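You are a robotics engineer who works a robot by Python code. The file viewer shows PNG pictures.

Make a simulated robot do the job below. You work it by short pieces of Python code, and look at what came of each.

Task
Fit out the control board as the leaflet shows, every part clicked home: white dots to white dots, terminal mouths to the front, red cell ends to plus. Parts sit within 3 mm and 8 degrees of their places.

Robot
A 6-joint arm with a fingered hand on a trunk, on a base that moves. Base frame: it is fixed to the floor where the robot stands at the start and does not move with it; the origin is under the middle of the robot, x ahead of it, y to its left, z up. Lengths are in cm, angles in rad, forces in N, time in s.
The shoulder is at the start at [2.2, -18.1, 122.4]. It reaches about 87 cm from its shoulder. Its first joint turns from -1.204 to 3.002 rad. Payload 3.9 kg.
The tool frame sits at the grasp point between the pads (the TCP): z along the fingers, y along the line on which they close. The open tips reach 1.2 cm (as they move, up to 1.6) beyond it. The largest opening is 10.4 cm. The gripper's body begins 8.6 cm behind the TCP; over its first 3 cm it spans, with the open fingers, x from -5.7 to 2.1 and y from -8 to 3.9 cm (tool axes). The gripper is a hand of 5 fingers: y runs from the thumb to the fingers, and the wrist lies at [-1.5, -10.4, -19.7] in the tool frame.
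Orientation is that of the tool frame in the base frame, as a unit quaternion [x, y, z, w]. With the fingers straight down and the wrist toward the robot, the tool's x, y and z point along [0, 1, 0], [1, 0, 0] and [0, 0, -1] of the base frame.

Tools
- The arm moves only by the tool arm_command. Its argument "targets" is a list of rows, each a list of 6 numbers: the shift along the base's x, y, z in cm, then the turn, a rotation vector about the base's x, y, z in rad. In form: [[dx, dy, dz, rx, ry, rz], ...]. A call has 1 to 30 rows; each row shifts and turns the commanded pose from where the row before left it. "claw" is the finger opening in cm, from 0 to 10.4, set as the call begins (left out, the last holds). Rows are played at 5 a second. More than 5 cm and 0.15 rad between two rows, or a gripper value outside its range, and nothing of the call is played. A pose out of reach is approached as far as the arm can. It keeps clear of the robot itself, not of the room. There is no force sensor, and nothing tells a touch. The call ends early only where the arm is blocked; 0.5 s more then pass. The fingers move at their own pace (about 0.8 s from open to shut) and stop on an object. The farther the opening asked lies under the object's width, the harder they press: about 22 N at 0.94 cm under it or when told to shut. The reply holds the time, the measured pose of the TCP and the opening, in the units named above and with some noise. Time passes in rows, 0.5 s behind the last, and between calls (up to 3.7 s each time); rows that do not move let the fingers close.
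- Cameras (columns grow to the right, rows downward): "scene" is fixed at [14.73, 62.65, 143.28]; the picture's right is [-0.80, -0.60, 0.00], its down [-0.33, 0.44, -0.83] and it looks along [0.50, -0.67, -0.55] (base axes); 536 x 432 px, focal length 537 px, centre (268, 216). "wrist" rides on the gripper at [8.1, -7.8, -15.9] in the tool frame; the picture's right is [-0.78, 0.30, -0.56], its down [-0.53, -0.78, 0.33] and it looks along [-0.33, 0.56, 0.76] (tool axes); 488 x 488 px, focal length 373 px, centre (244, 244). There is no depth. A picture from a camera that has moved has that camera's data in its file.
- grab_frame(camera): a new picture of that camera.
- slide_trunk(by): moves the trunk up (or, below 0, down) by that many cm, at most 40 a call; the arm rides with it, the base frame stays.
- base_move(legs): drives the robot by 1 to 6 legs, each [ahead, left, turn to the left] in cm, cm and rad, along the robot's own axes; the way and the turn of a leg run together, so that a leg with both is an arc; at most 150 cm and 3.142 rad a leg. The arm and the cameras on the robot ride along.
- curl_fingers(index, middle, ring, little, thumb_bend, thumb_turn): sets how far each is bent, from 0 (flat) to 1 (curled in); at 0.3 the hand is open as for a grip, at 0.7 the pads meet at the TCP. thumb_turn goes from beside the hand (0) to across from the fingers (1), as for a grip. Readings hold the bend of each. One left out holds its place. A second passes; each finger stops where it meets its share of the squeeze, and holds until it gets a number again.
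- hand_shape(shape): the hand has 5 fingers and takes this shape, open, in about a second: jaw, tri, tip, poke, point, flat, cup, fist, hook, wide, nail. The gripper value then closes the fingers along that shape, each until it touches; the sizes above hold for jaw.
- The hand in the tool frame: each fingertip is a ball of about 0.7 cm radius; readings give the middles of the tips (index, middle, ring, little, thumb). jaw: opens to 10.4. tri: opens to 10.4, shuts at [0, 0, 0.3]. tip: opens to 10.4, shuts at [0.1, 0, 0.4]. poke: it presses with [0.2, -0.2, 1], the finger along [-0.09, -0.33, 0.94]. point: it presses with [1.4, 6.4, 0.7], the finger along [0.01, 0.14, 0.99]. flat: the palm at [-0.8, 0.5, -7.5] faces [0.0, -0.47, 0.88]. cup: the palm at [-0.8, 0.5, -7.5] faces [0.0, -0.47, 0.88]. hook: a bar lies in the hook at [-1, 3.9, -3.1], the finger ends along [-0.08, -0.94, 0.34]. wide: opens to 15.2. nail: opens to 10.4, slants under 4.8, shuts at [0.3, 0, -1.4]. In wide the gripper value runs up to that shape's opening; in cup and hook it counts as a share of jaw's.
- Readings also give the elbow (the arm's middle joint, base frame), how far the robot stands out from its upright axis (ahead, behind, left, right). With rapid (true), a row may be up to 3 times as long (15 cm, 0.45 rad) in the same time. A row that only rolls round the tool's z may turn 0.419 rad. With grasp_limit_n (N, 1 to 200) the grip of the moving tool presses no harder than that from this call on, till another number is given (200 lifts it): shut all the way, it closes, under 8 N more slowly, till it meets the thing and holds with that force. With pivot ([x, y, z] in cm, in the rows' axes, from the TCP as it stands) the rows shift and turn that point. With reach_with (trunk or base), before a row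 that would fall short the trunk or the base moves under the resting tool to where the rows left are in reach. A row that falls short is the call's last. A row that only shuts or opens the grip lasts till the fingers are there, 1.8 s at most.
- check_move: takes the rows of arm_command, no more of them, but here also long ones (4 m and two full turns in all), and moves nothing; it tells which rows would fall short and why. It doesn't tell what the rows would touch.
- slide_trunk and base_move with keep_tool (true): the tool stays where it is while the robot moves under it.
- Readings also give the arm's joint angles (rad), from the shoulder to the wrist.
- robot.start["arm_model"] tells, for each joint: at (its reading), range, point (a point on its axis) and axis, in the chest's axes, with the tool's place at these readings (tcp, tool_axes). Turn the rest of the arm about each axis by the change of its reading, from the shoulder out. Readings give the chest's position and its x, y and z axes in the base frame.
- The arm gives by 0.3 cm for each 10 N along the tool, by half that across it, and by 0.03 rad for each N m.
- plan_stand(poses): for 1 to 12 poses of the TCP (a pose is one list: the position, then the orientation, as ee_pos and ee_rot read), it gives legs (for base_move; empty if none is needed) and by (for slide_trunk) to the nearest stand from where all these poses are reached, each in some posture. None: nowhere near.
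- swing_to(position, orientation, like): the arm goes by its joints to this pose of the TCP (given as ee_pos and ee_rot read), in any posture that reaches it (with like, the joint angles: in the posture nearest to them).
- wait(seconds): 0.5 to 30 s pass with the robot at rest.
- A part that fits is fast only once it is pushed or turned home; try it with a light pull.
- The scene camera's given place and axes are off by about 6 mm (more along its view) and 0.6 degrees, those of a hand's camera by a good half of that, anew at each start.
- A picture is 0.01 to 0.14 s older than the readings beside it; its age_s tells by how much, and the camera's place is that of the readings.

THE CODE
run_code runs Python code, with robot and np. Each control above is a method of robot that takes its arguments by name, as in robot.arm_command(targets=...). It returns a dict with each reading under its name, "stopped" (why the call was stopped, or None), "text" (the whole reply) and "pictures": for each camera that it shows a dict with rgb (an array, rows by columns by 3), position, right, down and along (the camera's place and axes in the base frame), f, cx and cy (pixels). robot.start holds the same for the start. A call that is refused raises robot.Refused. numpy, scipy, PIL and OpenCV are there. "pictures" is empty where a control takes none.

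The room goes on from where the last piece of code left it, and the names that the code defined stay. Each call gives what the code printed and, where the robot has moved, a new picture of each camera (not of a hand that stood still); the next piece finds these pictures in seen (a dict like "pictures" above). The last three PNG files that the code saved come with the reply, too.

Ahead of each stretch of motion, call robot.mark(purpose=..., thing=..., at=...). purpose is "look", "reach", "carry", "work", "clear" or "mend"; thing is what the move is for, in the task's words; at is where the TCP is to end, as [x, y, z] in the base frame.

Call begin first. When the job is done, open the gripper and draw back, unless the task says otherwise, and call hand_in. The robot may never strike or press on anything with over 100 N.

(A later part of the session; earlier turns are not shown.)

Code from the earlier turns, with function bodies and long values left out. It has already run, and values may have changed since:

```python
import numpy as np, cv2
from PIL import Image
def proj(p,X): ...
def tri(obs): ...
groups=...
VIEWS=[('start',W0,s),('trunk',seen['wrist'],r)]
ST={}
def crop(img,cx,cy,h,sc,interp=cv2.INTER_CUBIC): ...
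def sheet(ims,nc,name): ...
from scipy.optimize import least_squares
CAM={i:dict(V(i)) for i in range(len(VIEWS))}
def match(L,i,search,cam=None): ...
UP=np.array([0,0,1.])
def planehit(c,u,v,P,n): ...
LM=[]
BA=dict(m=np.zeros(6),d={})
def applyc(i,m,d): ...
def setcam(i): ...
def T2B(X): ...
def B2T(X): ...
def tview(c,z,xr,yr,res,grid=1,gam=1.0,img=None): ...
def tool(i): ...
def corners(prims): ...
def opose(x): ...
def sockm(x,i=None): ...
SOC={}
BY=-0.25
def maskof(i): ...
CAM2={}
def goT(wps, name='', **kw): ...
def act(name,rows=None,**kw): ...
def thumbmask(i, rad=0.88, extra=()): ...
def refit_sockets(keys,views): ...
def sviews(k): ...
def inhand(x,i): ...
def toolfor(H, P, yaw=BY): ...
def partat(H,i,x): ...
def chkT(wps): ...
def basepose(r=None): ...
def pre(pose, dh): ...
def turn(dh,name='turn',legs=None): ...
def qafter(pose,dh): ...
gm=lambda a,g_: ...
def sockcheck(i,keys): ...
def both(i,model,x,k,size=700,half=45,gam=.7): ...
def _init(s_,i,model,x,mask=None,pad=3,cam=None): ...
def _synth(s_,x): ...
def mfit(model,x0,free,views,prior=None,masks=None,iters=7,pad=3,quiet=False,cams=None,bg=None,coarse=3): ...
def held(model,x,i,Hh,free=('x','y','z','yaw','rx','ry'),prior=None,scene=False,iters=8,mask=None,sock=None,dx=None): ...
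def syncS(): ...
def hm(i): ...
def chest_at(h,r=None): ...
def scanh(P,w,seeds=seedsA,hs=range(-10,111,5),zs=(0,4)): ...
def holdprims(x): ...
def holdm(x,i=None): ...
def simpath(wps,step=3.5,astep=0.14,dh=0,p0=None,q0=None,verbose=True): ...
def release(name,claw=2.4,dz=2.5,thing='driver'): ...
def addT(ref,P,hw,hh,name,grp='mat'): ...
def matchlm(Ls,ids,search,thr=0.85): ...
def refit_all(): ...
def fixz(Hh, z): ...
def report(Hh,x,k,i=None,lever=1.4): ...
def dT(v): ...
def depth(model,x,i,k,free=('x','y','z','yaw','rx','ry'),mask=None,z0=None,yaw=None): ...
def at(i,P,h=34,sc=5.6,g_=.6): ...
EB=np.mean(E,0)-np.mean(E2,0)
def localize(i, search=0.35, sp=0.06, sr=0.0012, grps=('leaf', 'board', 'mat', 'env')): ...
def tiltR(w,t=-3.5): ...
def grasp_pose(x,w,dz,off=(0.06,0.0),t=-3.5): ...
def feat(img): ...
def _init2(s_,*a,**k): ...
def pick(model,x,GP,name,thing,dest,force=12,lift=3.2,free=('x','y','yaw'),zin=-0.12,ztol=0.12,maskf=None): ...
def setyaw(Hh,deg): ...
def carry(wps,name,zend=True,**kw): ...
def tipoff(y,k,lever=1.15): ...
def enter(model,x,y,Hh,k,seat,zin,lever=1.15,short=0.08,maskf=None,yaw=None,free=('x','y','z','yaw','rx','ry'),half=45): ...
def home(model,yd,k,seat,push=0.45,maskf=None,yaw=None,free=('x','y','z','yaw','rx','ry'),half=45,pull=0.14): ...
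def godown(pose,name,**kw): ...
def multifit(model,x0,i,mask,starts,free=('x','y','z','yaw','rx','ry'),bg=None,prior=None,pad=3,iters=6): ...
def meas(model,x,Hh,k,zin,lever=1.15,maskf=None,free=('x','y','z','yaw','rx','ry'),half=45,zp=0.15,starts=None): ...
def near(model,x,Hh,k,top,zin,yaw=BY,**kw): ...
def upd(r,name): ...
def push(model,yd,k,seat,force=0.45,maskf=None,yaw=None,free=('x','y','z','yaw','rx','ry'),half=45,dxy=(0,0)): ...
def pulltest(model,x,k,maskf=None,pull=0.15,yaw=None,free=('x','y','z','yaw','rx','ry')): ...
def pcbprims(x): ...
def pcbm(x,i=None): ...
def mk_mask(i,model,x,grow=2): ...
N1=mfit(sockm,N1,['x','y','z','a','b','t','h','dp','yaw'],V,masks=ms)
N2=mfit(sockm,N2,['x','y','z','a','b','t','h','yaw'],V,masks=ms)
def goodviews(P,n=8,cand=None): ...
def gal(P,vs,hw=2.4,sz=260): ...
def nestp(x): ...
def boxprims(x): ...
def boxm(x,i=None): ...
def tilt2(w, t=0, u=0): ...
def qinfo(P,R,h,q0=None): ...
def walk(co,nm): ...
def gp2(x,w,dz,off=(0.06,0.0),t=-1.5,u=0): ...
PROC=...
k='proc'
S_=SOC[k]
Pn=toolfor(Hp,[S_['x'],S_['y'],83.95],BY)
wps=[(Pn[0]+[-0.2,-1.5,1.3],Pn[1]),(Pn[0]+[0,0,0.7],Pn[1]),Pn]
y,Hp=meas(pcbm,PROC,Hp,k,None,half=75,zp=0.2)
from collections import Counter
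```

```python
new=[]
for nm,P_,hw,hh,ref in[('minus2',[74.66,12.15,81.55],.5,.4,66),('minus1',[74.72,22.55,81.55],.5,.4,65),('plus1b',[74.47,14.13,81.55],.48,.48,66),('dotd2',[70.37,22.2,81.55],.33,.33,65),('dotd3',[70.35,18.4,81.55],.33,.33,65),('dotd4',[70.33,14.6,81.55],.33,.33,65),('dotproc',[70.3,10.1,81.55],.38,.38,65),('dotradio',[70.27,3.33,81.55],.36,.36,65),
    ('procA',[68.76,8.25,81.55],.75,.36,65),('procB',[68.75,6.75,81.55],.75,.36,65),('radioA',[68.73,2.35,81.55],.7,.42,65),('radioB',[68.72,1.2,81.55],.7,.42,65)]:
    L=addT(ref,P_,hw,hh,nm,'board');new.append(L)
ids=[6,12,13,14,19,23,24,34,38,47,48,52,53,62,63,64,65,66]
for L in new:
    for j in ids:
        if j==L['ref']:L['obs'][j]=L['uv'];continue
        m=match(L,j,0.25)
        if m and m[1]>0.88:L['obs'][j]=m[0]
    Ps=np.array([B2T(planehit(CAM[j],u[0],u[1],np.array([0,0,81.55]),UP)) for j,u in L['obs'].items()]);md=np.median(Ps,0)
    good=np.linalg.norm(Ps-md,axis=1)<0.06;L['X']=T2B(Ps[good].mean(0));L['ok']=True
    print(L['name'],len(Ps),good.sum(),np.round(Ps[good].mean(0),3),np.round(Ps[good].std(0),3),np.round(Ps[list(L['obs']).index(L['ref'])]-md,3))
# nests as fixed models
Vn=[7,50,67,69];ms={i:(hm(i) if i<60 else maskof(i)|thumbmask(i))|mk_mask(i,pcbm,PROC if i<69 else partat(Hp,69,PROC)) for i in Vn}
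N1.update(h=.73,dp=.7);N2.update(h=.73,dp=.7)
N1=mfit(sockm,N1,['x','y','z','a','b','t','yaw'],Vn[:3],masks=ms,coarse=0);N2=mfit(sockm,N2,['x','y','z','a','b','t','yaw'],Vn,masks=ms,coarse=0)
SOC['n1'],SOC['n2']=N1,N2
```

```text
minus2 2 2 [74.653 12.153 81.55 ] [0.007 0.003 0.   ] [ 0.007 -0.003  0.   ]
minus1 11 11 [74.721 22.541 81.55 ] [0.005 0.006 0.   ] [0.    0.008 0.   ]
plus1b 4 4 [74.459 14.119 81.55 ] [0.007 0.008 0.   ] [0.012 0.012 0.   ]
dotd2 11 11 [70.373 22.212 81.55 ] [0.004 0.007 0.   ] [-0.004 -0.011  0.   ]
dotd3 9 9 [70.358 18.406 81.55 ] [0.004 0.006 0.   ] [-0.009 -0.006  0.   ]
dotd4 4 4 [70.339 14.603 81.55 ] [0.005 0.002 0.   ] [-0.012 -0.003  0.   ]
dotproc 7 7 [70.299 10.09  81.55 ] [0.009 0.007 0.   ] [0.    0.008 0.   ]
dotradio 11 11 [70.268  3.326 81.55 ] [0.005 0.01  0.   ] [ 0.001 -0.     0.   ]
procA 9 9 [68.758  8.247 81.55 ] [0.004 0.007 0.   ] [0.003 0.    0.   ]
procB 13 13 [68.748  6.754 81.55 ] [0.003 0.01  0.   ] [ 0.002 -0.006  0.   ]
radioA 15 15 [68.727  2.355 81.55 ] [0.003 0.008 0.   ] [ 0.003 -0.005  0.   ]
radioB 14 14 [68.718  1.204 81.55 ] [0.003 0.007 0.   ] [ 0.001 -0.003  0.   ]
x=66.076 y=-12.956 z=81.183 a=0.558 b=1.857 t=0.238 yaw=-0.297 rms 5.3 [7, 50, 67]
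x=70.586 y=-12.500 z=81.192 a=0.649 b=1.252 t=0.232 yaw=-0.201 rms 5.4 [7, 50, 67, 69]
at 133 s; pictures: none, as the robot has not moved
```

```python
FILLED={'d1','d2','d3','d4'};HELDM={}
def sockobs(i,keys=None,extra=None):
    out=[];m=maskof(i).copy()|thumbmask(i)
    f=np.array(VIEWS[i][2]['fingertips']);p,R=tool(i)
    for X in [f[0],f[0]+[0,.4,-1],f[0]+[0,.8,-2],f[0]+[0,1.2,-3],[0,0,0.4]]:
        uv=proj(CAM[i],p+R@np.array(X));cv2.circle(m,(int(uv[0]),int(uv[1])),24,1,-1)
    if extra is not None:m|=extra
    for k in keys or SOC:
        s=SOC[k]
        if 'a' not in s or k in FILLED:continue
        pos,Rs,pr=sockm(s);uv=proj(CAM[i],corners(pr)@Rs.T+pos)
        if (pos-CAM[i]['position'])@CAM[i]['along']<5 or uv.min()<1 or uv.max()>487:continue
        hmk=np.zeros((488,488),np.uint8);cv2.fillConvexPoly(hmk,cv2.convexHull(np.round(uv).astype(np.int32)),1)
        if (hmk&m).sum()>0.1*hmk.sum() or np.linalg.norm(pos-CAM[i]['position'])>38:continue
        y_=mfit(sockm,s,['x','y'],[i],masks={i:m},iters=4,coarse=1,quiet=True,pad=2)
        out.append((k,pos,proj(CAM[i],opose(y_)[0]),y_['rms']))
    return out
def localize(i,search=0.35,sp=0.06,sr=0.0012,grps=('leaf','board','mat','env'),socks=None,verbose=False):
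    BA['d'][i]=np.zeros(6);setcam(i);p,R=tool(i);d0=np.r_[(np.array(VIEWS[i][2]['ee_pos'])-EB-p)/2,0,0,0];BA['d'][i]=d0;setcam(i)
    ob=[]
    for L in LM:
        if L['grp'] in grps and L.get('ok') and not L.get('gone'):
            uv=proj(CAM[i],L['X'])
            if not(0<uv[0]<488 and 0<uv[1]<488):continue
            m=match(L,i,search)
            if m and m[1]>0.87:ob.append((L,m[0]))
    nb=sum(L['grp']!='leaf' for L,_ in ob)
    if socks or (socks is None and nb<8):
        for k,X_,uv,rms in sockobs(i):ob.append((dict(X=X_,grp='sock',name=k,obs={}),uv))
    if not ob:print('  no landmarks');return
    X=np.array([L['X'] for L,_ in ob]);U=np.array([u for _,u in ob]);sg=np.array([0.2 if L['grp'] in('leaf','sock') else 0.15 for L,_ in ob])[:,None]
    def pe(d):
        c,M=applyc(i,BA['m'],d);Y=(X-c)@M;return 244+372.8*Y[:,:2]/Y[:,2:]-U
    def rs_(d):
        e=pe(d)/sg;nn=np.linalg.norm(e,axis=1,keepdims=True)+1e-9
        return np.r_[(e*np.sqrt(4*np.log1p(nn**2/4))/nn).ravel(),(d-d0)[:3]/sp,d[3:]/sr]
    xs_=[.01]*3+[.0005]*3
    d=least_squares(lambda d:np.r_[pe(d).ravel(),(d-d0)[:3]/sp,d[3:]/sr],d0+1e-6,x_scale=xs_,loss='soft_l1').x;d=least_squares(rs_,d,x_scale=xs_).x;BA['d'][i]=d;setcam(i)
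    e=np.linalg.norm(proj(CAM[i],X)-U,axis=1)
    for (L,u),ee in zip(ob,e):
        if ee<0.8:L['obs'][i]=u
    if verbose:print('  ',[(L['name'],round(float(ee),2)) for (L,u),ee in zip(ob,e) if L['grp']!='leaf'])
    print('  loc',[sum(L['grp']==g_ for L,_ in ob) for g_ in grps[:3]+('sock',)],'med %.2f out %d'%(np.median(e),(e>0.8).sum()),(d-d0)[:3],np.round(d[3:]*1000,1))
localize(70,verbose=True);ST['p'],ST['R']=tool(70);print(B2T(ST['p']));ST['ez']=ST['p'][2]-ST['cp'][2]
y,Hp=meas(pcbm,PROC,Hp,k,None,half=75,zp=0.2)
```

```text
[('plus1', 0.83), ('disp', 0.02), ('minus2', 0.15), ('plus1b', 0.28), ('dotd4', 0.21), ('f2', 0.06), ('n1', 0.09), ('n2', 0.02)]
  loc [0, 4, 1, 3] med 0.12 out 1 [ 0.079 -0.033  0.005] [ 0.3 -0.6 -0.6]
[70.712  7.13  84.045]
    x=70.549 y=7.027 z=84.085 yaw=-0.165 rx=0.347 ry=2.017 cost 0.988
    x=70.602 y=7.083 z=84.191 yaw=-0.458 rx=1.015 ry=1.862 cost 0.988
    x=70.600 y=7.080 z=84.187 yaw=-0.457 rx=0.932 ry=1.910 cost 0.988
  in hand [-0.162  0.104 -0.043] [-2.092  2.858 89.902]
  part at 70.549 7.027 84.085  tip off 0.225 -0.406  rx 0.3 ry 2.0 yaw -0.2
at 133 s; pictures: a.png
```

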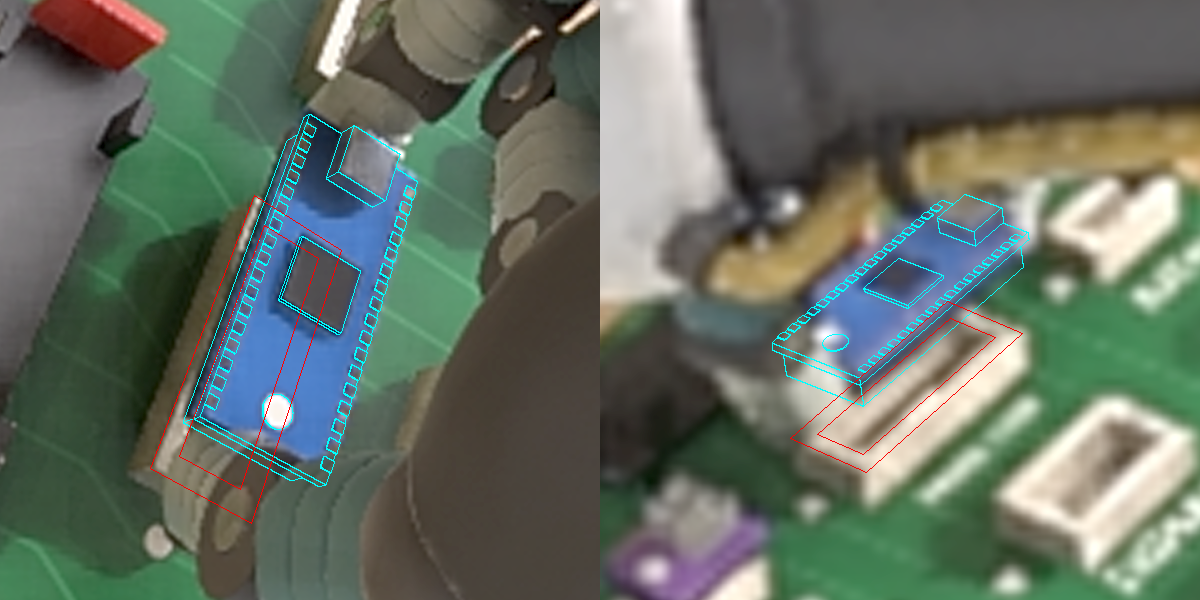

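```python
def scene_local(i,keys,verbose=True):
    # shift the scene camera's centre so that fixed sockets near the work fit
    s='S%d'%i;c=CAM2[s];c['cx'],c['cy']=CAM['S']['cx'],CAM['S']['cy'];D=[]
    for k_ in keys:
        y_=mfit(sockm,SOC[k_],['x','y'],[s],iters=5,coarse=1,quiet=True,pad=2);D.append(proj(c,opose(y_)[0])-proj(c,opose(SOC[k_])[0]))
    D=np.array(D);m=np.median(D,0);c['cx']+=m[0];c['cy']+=m[1]
    if verbose:print('  scene shift',np.round(D,2).tolist())
scene_local(70,['disp','buzz','t1','f2','radio'])
s='S70';c=CAM2[s];uv=proj(c,opose(y)[0]);print(uv)
sheet([both(s,pcbm,y,k,900,18),gm(crop(c['rgb'],uv[0],uv[1],18,25),.7)],2,'a.png')
```

```text
scene shift [[0.01, -0.25], [-0.03, -0.0], [0.05, -0.26], [0.11, -0.18], [-0.01, 0.47]]
[176.552 266.46 ]
at 133 s; pictures: a.png
```

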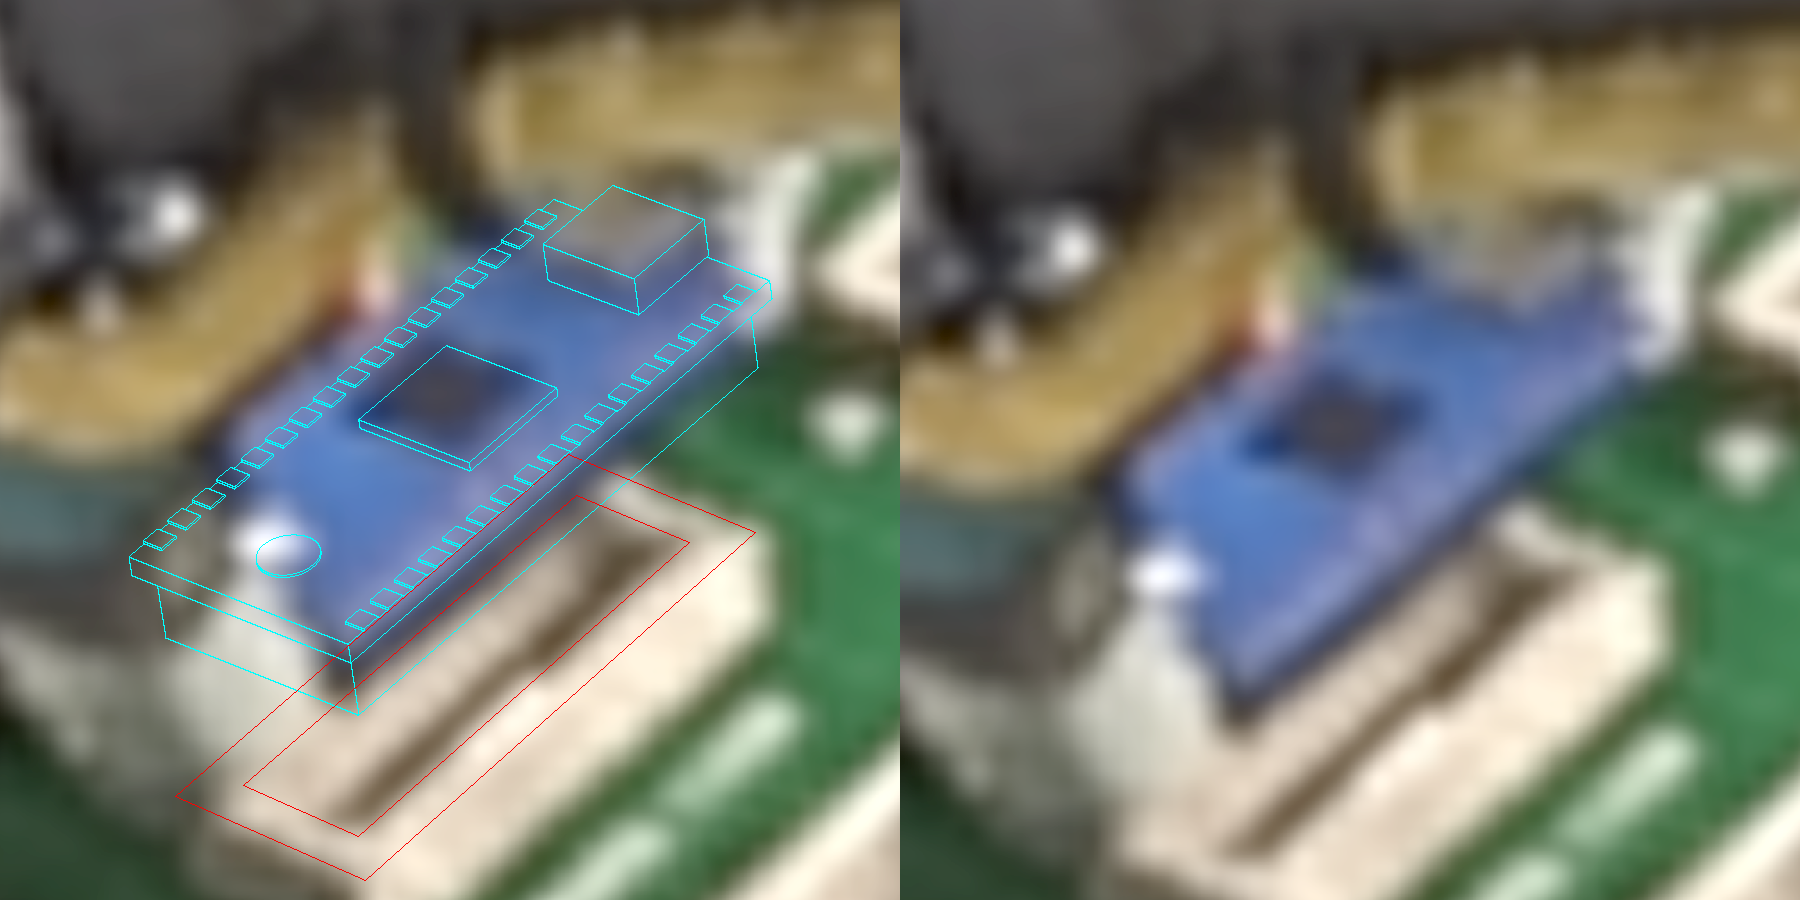

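```python
def smask(s,model,x,poly):
    # poly: visible part of the scene picture, in the part's own frame (z given)
    c=CAM2[s];pos,R=opose(x);uv=proj(c,np.array(poly,float)@R.T+pos)
    m=np.ones((432,536),np.uint8);cv2.fillPoly(m,[np.round((uv-.5)*8).astype(np.int32)],0,shift=3);return m
PV=[[-1.6,1.75,0],[-.3,1.75,0],[0,2.0,0],[.35,1.6,0],[.75,1.0,0],[.85,-1.2,0],[-.3,-1.3,0],[-.6,-2.0,0],[-1.6,-2.0,0]]
def joint(model,x,i,k,poly,free=('x','y','z','yaw','rx','ry'),maskf=None):
    s='S%d'%i;ms={i:(maskf or thumbmask)(i),s:smask(s,model,x,poly)}
    y1=mfit(model,x,['x','y'],[s],masks=ms,bg=[(sockm,SOC[k])],iters=5,coarse=1,quiet=True)
    a=proj(CAM2[s],opose(y1)[0]);b=proj(CAM[i],opose(x)[0])
    X,e=tri([(CAM2[s],*a),(CAM[i],*b)]);d=opose(x)[0]-CAM[i]['position'];d/=np.linalg.norm(d);X=CAM[i]['position']+d*((X-CAM[i]['position'])@d)
    print('  two rays',B2T(X),e);x=dict(x,**dict(zip('xyz',B2T(X))))
    return mfit(model,x,[f for f in free if f!='z'],[i],masks=ms,bg=[(sockm,SOC[k])],iters=5,coarse=0)
y2=joint(pcbm,y,70,k,PV);print(inhand(y2,70)[0],tipoff(y2,k))
sheet([both(70,pcbm,y2,k,800,70),both(s,pcbm,y2,k,800,18)],2,'a.png')
```

```text
two rays [70.603  7.082 84.19 ] [array([ 0., -0.]), array([-0.,  0.])]
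x=70.601 y=7.082 yaw=-0.477 rx=1.018 ry=1.863 rms 10.9 [70]
[-0.108  0.049 -0.147] [ 0.28  -0.337]
at 133 s; pictures: a.png
```

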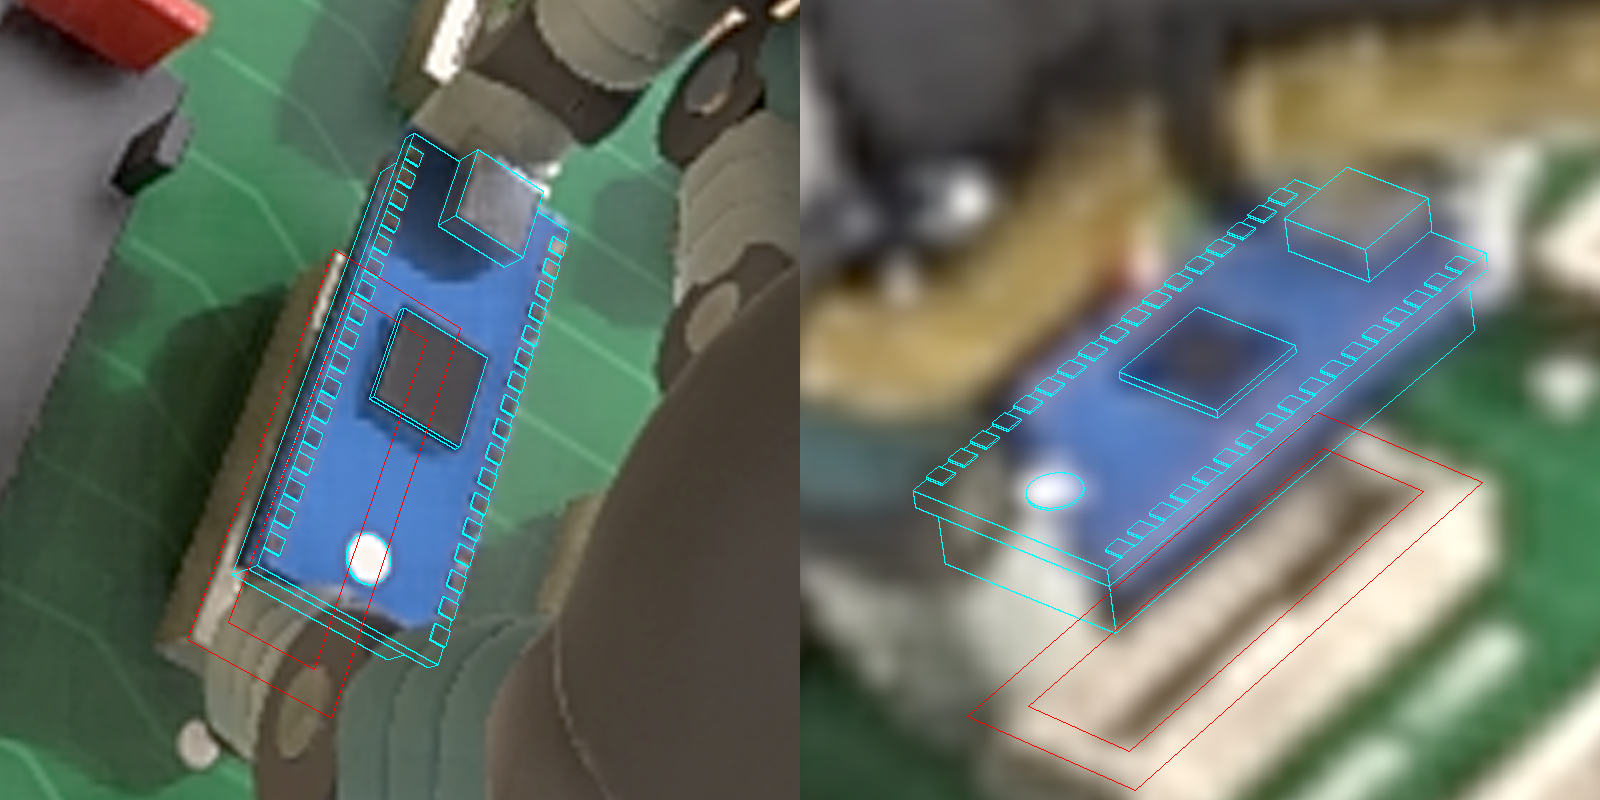

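```python
Hp=inhand(y2,70)
Pn=toolfor(Hp,[S_['x'],S_['y'],83.8],BY)
r=goT([Pn],'align proc',step=0.4)
i=ST['i'];scene_local(i,['disp','buzz','t1','f2'])
y=mfit(pcbm,partat(Hp,i,PROC),['x','y','yaw','rx','ry'],[i],masks={i:thumbmask(i)},bg=[(sockm,S_)],iters=5,coarse=1)
y2=joint(pcbm,y,i,k,PV);print(inhand(y2,i)[0],'tip off',tipoff(y,k),tipoff(y2,k))
sheet([both(i,pcbm,y2,k,800,70),both('S%d'%i,pcbm,y2,k,800,18)],2,'a.png')
```

```text
loc [0, 5, 1, 3] med 0.21 out 1 [ 0.143 -0.077 -0.02 ] [ 1.5 -0.  -0.2]
align proc #71 t 133.7 T-tcp [70.278  7.559 83.594] err [-0.018 -0.153  0.256] rot [  1.57  -3.42 -90.07] w 3.85 idx [0.01 2.53 0.43] th [-0.08 -2.72  0.28] stop None
  scene shift [[-0.02, -0.22], [0.0, 0.0], [0.05, -0.25], [0.15, -0.08]]
x=70.151 y=7.516 yaw=-0.499 rx=0.130 ry=-1.262 rms 10.9 [71]
  two rays [70.311  7.698 84.075] [array([ 0.2, -0.3]), array([-0.8,  0.8])]
x=70.316 y=7.692 yaw=-1.210 rx=1.817 ry=-2.618 rms 10.9 [71]
[ 0.064 -0.123 -0.481] tip off [-0.107  0.079] [0.085 0.287]
at 134 s; pictures: scene, wrist, a.png
```

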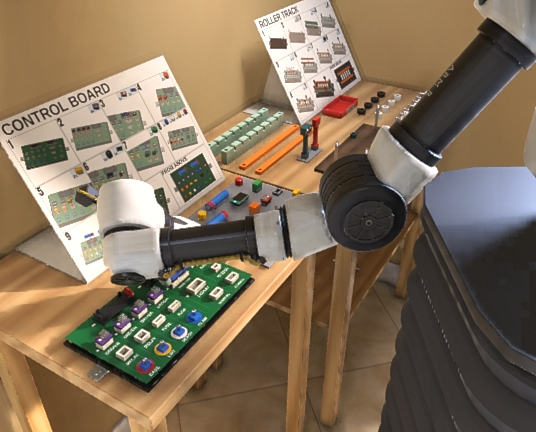

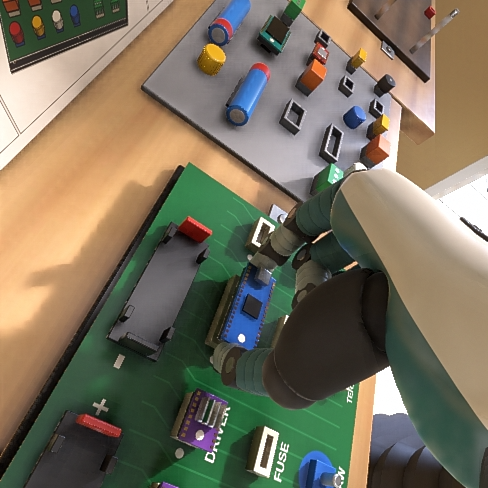

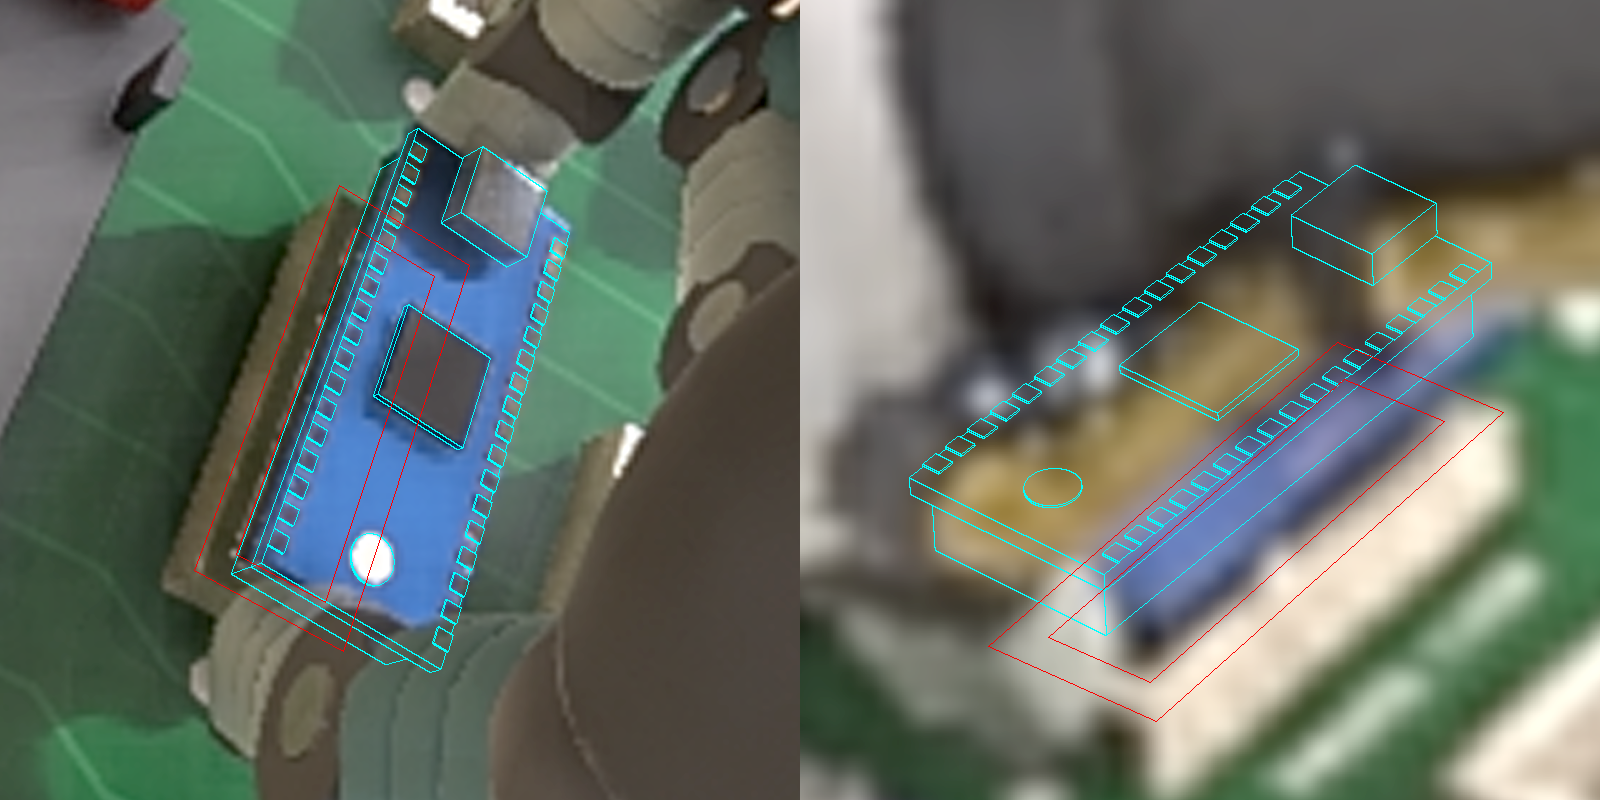

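```python
def remeas(model,x,Hh,k,lever=1.3,half=70,free=('x','y','yaw','rx','ry'),maskf=None):
    i=ST['i'];x0=partat(Hh,i,x)
    y=mfit(model,x0,list(free),[i],masks={i:(maskf or thumbmask)(i)},bg=[(sockm,SOC[k])] if 'a' in SOC[k] else None,iters=5,coarse=1)
    print('  predicted %.3f %.3f %.3f'%(x0['x'],x0['y'],x0['z']),'tip off',tipoff(y,k,lever),'in hand',inhand(y,i)[0])
    sheet([both(i,model,y,k,700,half),both('S%d'%i,model,y,k,700,half*.28)],2,'a.png');return y
r=act('nudge proc',[dT([0.05,-0.04,0])])
y=remeas(pcbm,PROC,Hp,k)
```

```text
loc [0, 5, 1, 3] med 0.15 out 1 [ 0.144 -0.071 -0.025] [ 1.3 -0.1 -0.3]
nudge proc #72 t 134.0 T-tcp [70.285  7.562 83.592] err [-0.062 -0.11   0.255] rot [  1.59  -3.45 -90.07] w 3.85 idx [0.01 2.53 0.43] th [-0.08 -2.72  0.28] stop None
x=70.158 y=7.515 yaw=-0.462 rx=0.103 ry=-1.002 rms 10.7 [72]
  predicted 70.168 7.516 83.734 tip off [-0.102  0.077] in hand [-0.118  0.05  -0.148]
at 134 s; pictures: scene, wrist, a.png
```

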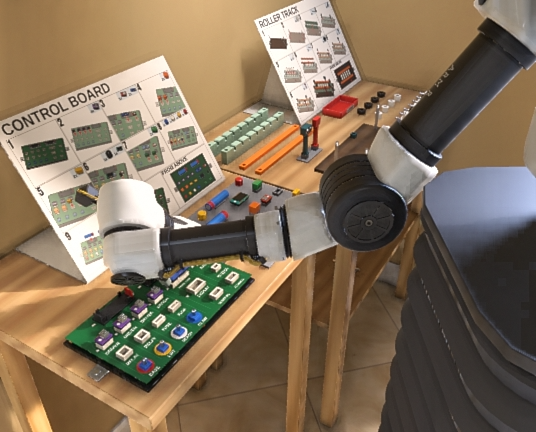

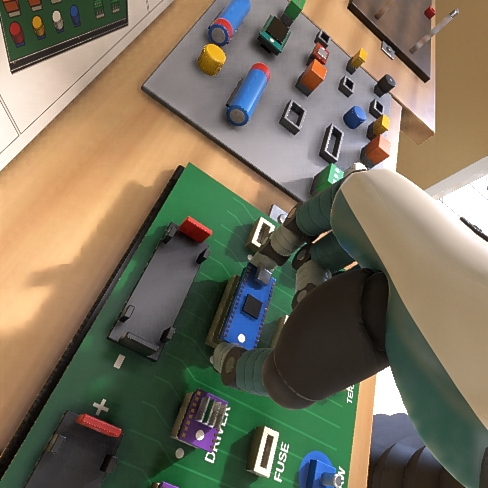

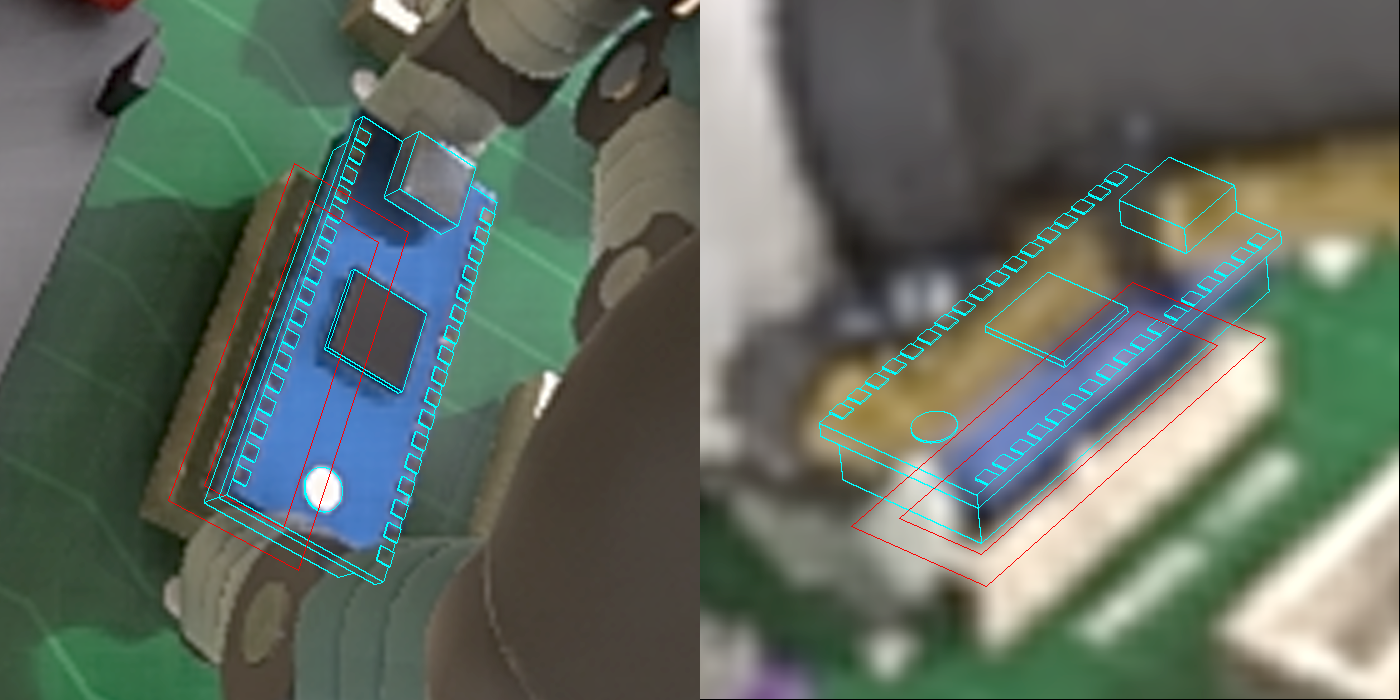

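```python
def relook(name='look'):
    g_=robot.grab_frame(camera='wrist');r_=dict(ST['r']);r_.update({a:b for a,b in g_.items() if a in r_ and a not in('pictures','text')});return upd(r_,name)
r=relook();print(r['ee_pos'],VIEWS[72][2]['ee_pos'],VIEWS[71][2]['ee_pos'])
y=remeas(pcbm,PROC,Hp,k)
```

```text
  loc [0, 5, 1, 3] med 0.17 out 1 [ 0.145 -0.072 -0.025] [ 1.4 -0.1 -0.3]
look #73 t 134.0 T-tcp [70.285  7.561 83.593] err [-0.061 -0.111  0.256] rot [  1.59  -3.45 -90.07] w 3.85 idx [0.01 2.53 0.43] th [-0.08 -2.72  0.28] stop None
[68.88, 14.92, 83.66] [68.88, 14.92, 83.66] [68.88, 14.92, 83.66]
x=70.159 y=7.515 yaw=-0.481 rx=0.111 ry=-0.944 rms 10.7 [73]
  predicted 70.168 7.516 83.735 tip off [-0.103  0.078] in hand [-0.118  0.05  -0.148]
at 134 s; pictures: a.png
```

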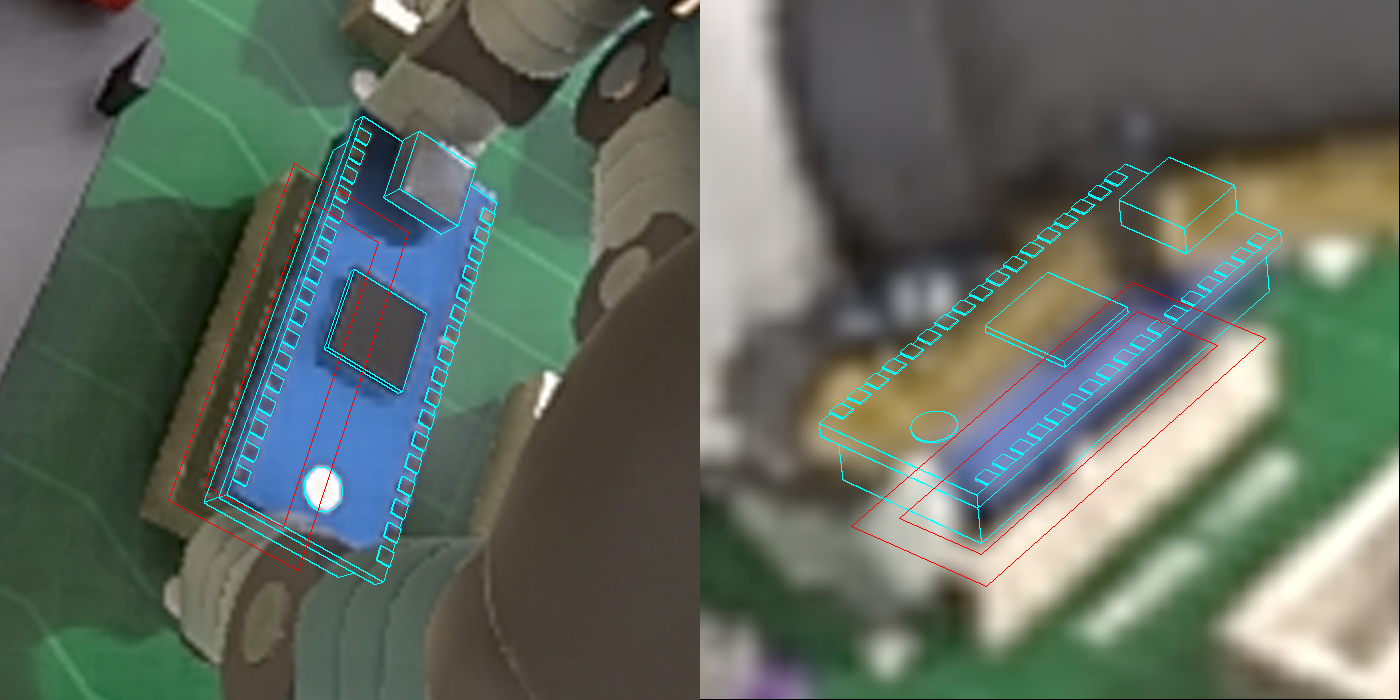

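```python
robot.mark(purpose='work',thing='processor',at=T2B([70.4,7.48,82.9]).tolist())
r=act('nudge proc',[dT([0.04,-0.03,-0.04]),dT([0,0,-0.06]),[0.]*6])
y=remeas(pcbm,PROC,Hp,k)
```

```text
loc [0, 5, 1, 3] med 0.16 out 1 [ 0.04  -0.061  0.035] [ 0.6 -0.   0.3]
nudge proc #74 t 134.9 T-tcp [70.367  7.565 83.509] err [-0.02  -0.076  0.271] rot [  1.51  -3.36 -90.09] w 3.85 idx [0.01 2.53 0.43] th [-0.08 -2.72  0.28] stop None
x=70.246 y=7.508 yaw=-0.168 rx=-0.375 ry=0.918 rms 10.8 [74]
  predicted 70.251 7.520 83.651 tip off [-0.058  0.06 ] in hand [-0.112  0.061 -0.147]
at 135 s; pictures: scene, wrist, a.png
```

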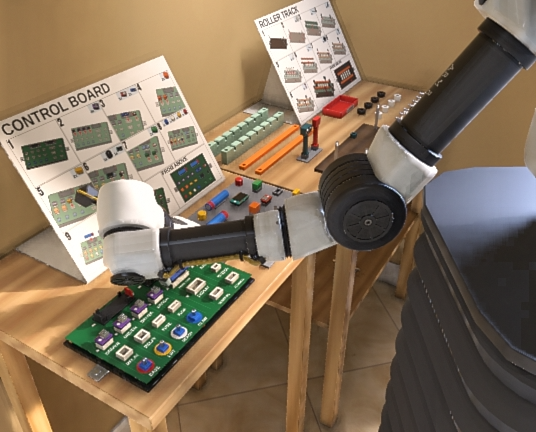

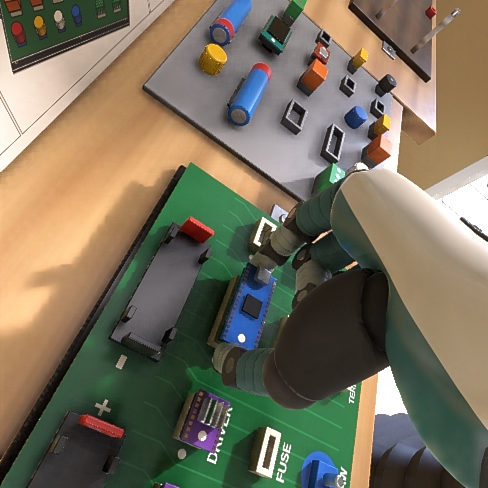

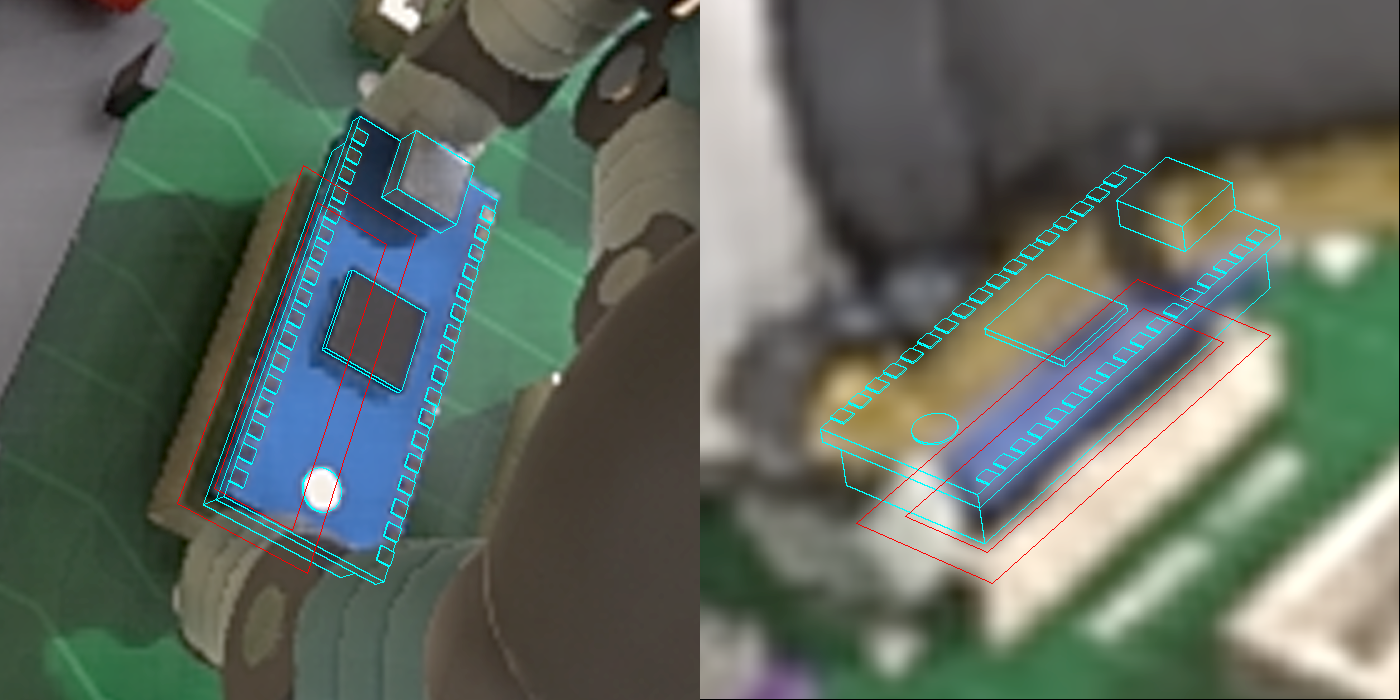

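```python
ST['ez']=0.27
r=act('enter proc',[dT([0.035,-0.055,0]),dT([0,0,-0.12]),dT([0,0,-0.22]),dT([0,0,-0.22]),[0.]*6])
y=remeas(pcbm,PROC,Hp,k);print('force %.0f'%((ST['p'][2]-ST['cp'][2]-ST['ez'])/0.03))
yd=depth(pcbm,y,ST['i'],k)
```

```text
loc [0, 5, 1, 3] med 0.16 out 1 [ 0.1   -0.083  0.038] [-0.3 -0.3 -2.1]
enter proc #75 t 136.0 T-tcp [70.389  7.576 83.294] err [-0.032 -0.01   0.616] rot [  1.77  -3.49 -90.07] w 3.85 idx [0.01 2.53 0.43] th [ 0.03 -2.75  0.32] stop None
x=70.269 y=7.476 yaw=-1.239 rx=-0.293 ry=2.049 rms 11.0 [75]
  predicted 70.272 7.531 83.435 tip off [-0.061  0.031] in hand [-0.112  0.104 -0.146]
force 12
x=70.245 y=7.444 z=83.378 yaw=-1.081 rx=-0.895 ry=2.060 rms 11.1 [75]
  above rim 1.095, across -0.024 0.021
at 136 s; pictures: scene, wrist, a.png
```

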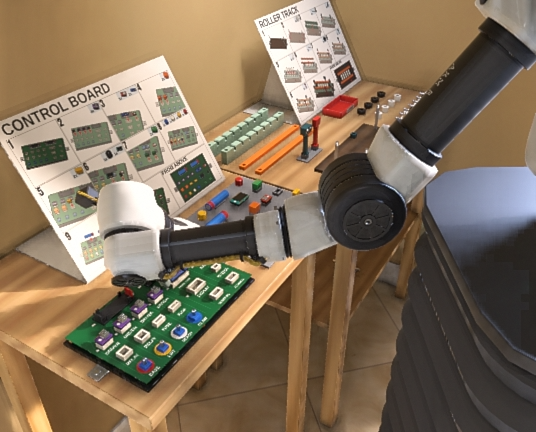

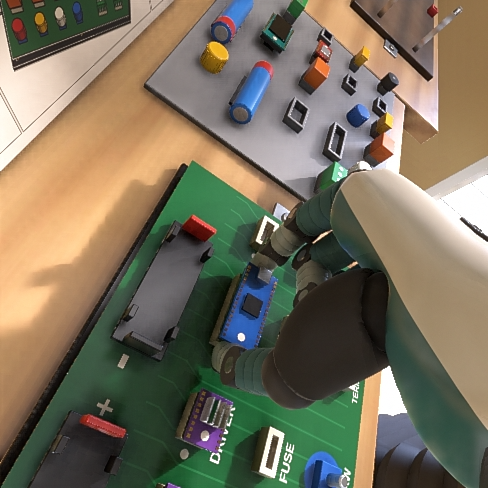

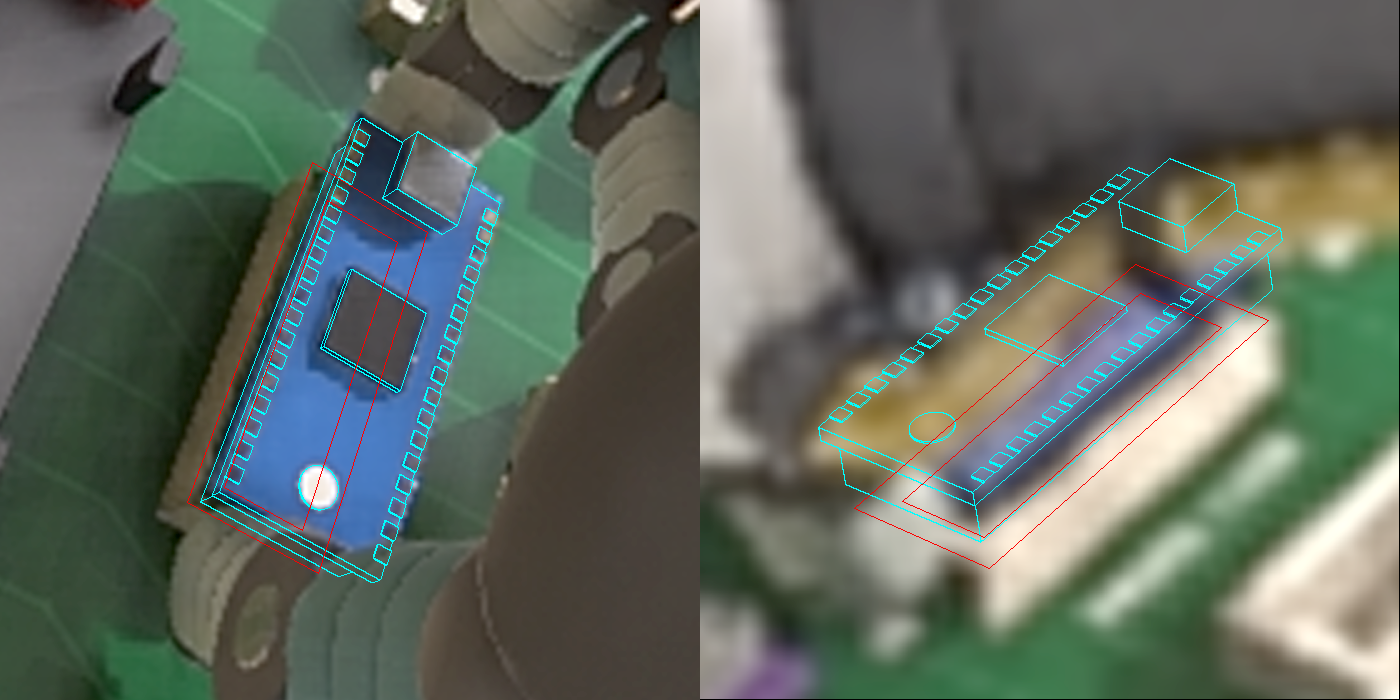

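```python
r=act('slide proc',[dT([0,0,0.27]),dT([0.05,-0.10,0]),[0.]*6,dT([0,0,-0.14]),dT([0,0,-0.14]),[0.]*6])
y=remeas(pcbm,PROC,Hp,k);print('force %.0f'%((ST['p'][2]-ST['cp'][2]-ST['ez'])/0.03))
yd=depth(pcbm,y,ST['i'],k)
```

```text
loc [0, 4, 1, 3] med 0.11 out 1 [ 0.139 -0.056  0.001] [ 1.1 -0.9  0.8]
slide proc #76 t 137.5 T-tcp [70.438  7.447 82.997] err [-0.034 -0.04   0.329] rot [  1.66  -3.35 -90.11] w 3.77 idx [-0.07  2.51  0.38] th [ 0.09 -2.57  0.25] stop None
x=70.200 y=7.172 yaw=0.773 rx=3.646 ry=-1.639 rms 13.3 [76]
  predicted 70.321 7.401 83.138 tip off [-0.048 -0.185] in hand [-0.229  0.279 -0.15 ]
force 2
x=70.160 y=7.123 z=83.053 yaw=0.888 rx=3.555 ry=3.480 rms 13.2 [76]
  above rim 1.177, across 0.087 -0.076
at 138 s; pictures: scene, wrist, a.png
```

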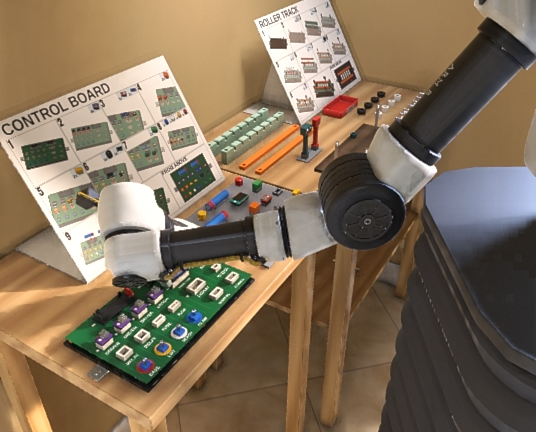

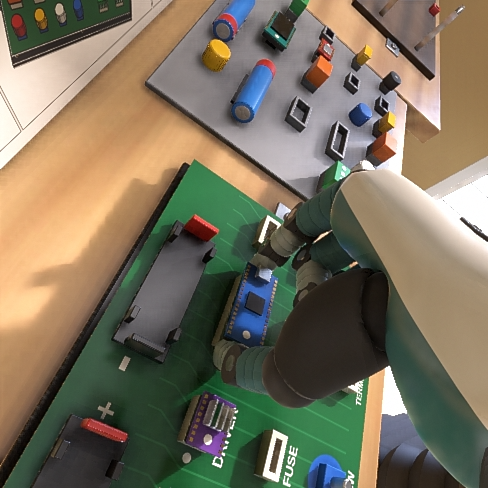

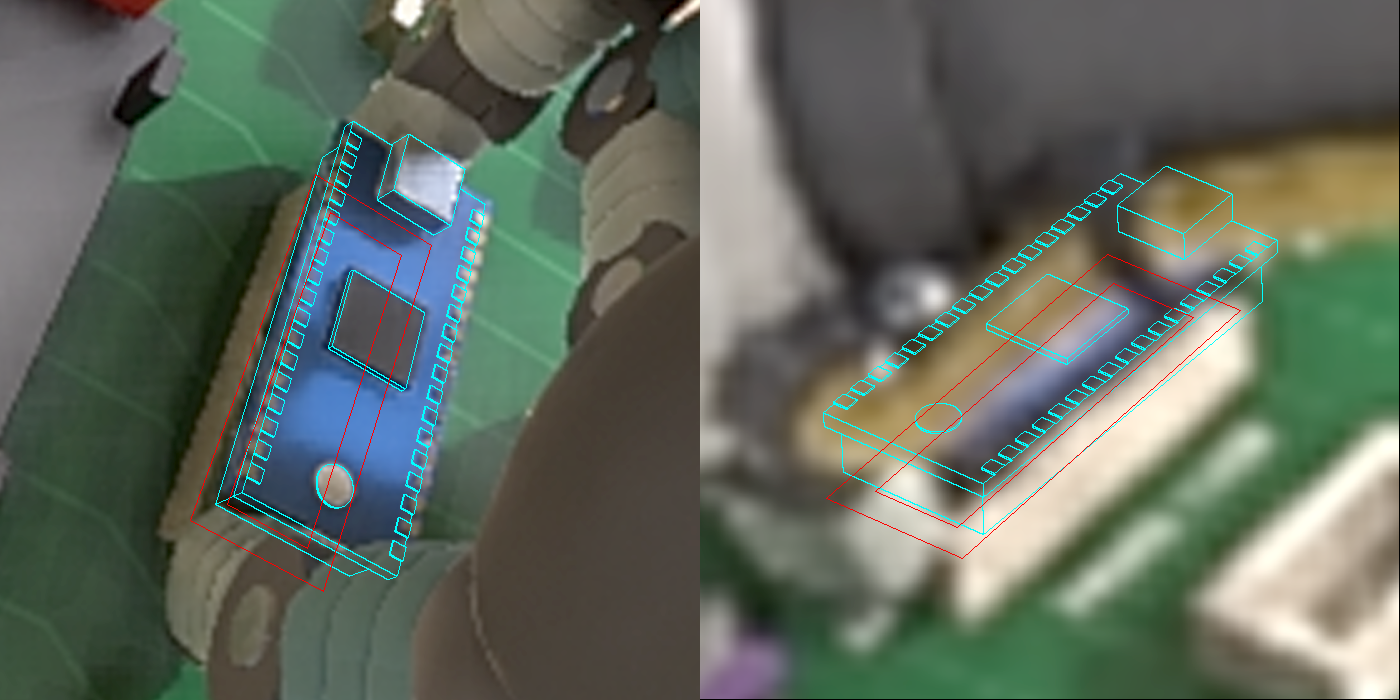

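```python
i=ST['i']
x0=dict(PROC,x=70.35,y=7.4,z=83.4,yaw=0,rx=2,ry=10)
y=multifit(pcbm,x0,i,thumbmask(i),[{},dict(ry=6),dict(ry=12,x=.05),dict(ry=-4),dict(z=.15,x=.07,y=.07,ry=5),dict(z=-.15,x=-.07,y=-.07,ry=5)],bg=[(sockm,S_)],prior={'z':0.2})
print(inhand(y,i)[0])
sheet([both(i,pcbm,y,k,800,62),gm(crop(CAM[i]['rgb'],243,308,62,800/124),.7),both('S%d'%i,pcbm,y,k,800,18),at('S%d'%i,[70.3,7.4,83],18,800/36,.7)],2,'a.png')
```

```text
x=70.406 y=7.410 z=83.573 yaw=-0.056 rx=6.931 ry=5.871 cost 1.252
    x=70.353 y=7.354 z=83.468 yaw=0.160 rx=6.151 ry=5.544 cost 1.254
    x=70.335 y=7.331 z=83.430 yaw=0.082 rx=6.230 ry=5.651 cost 1.257
    x=70.319 y=7.309 z=83.394 yaw=0.333 rx=5.646 ry=6.174 cost 1.261
[ 0.     0.047 -0.576]
at 138 s; pictures: a.png
```

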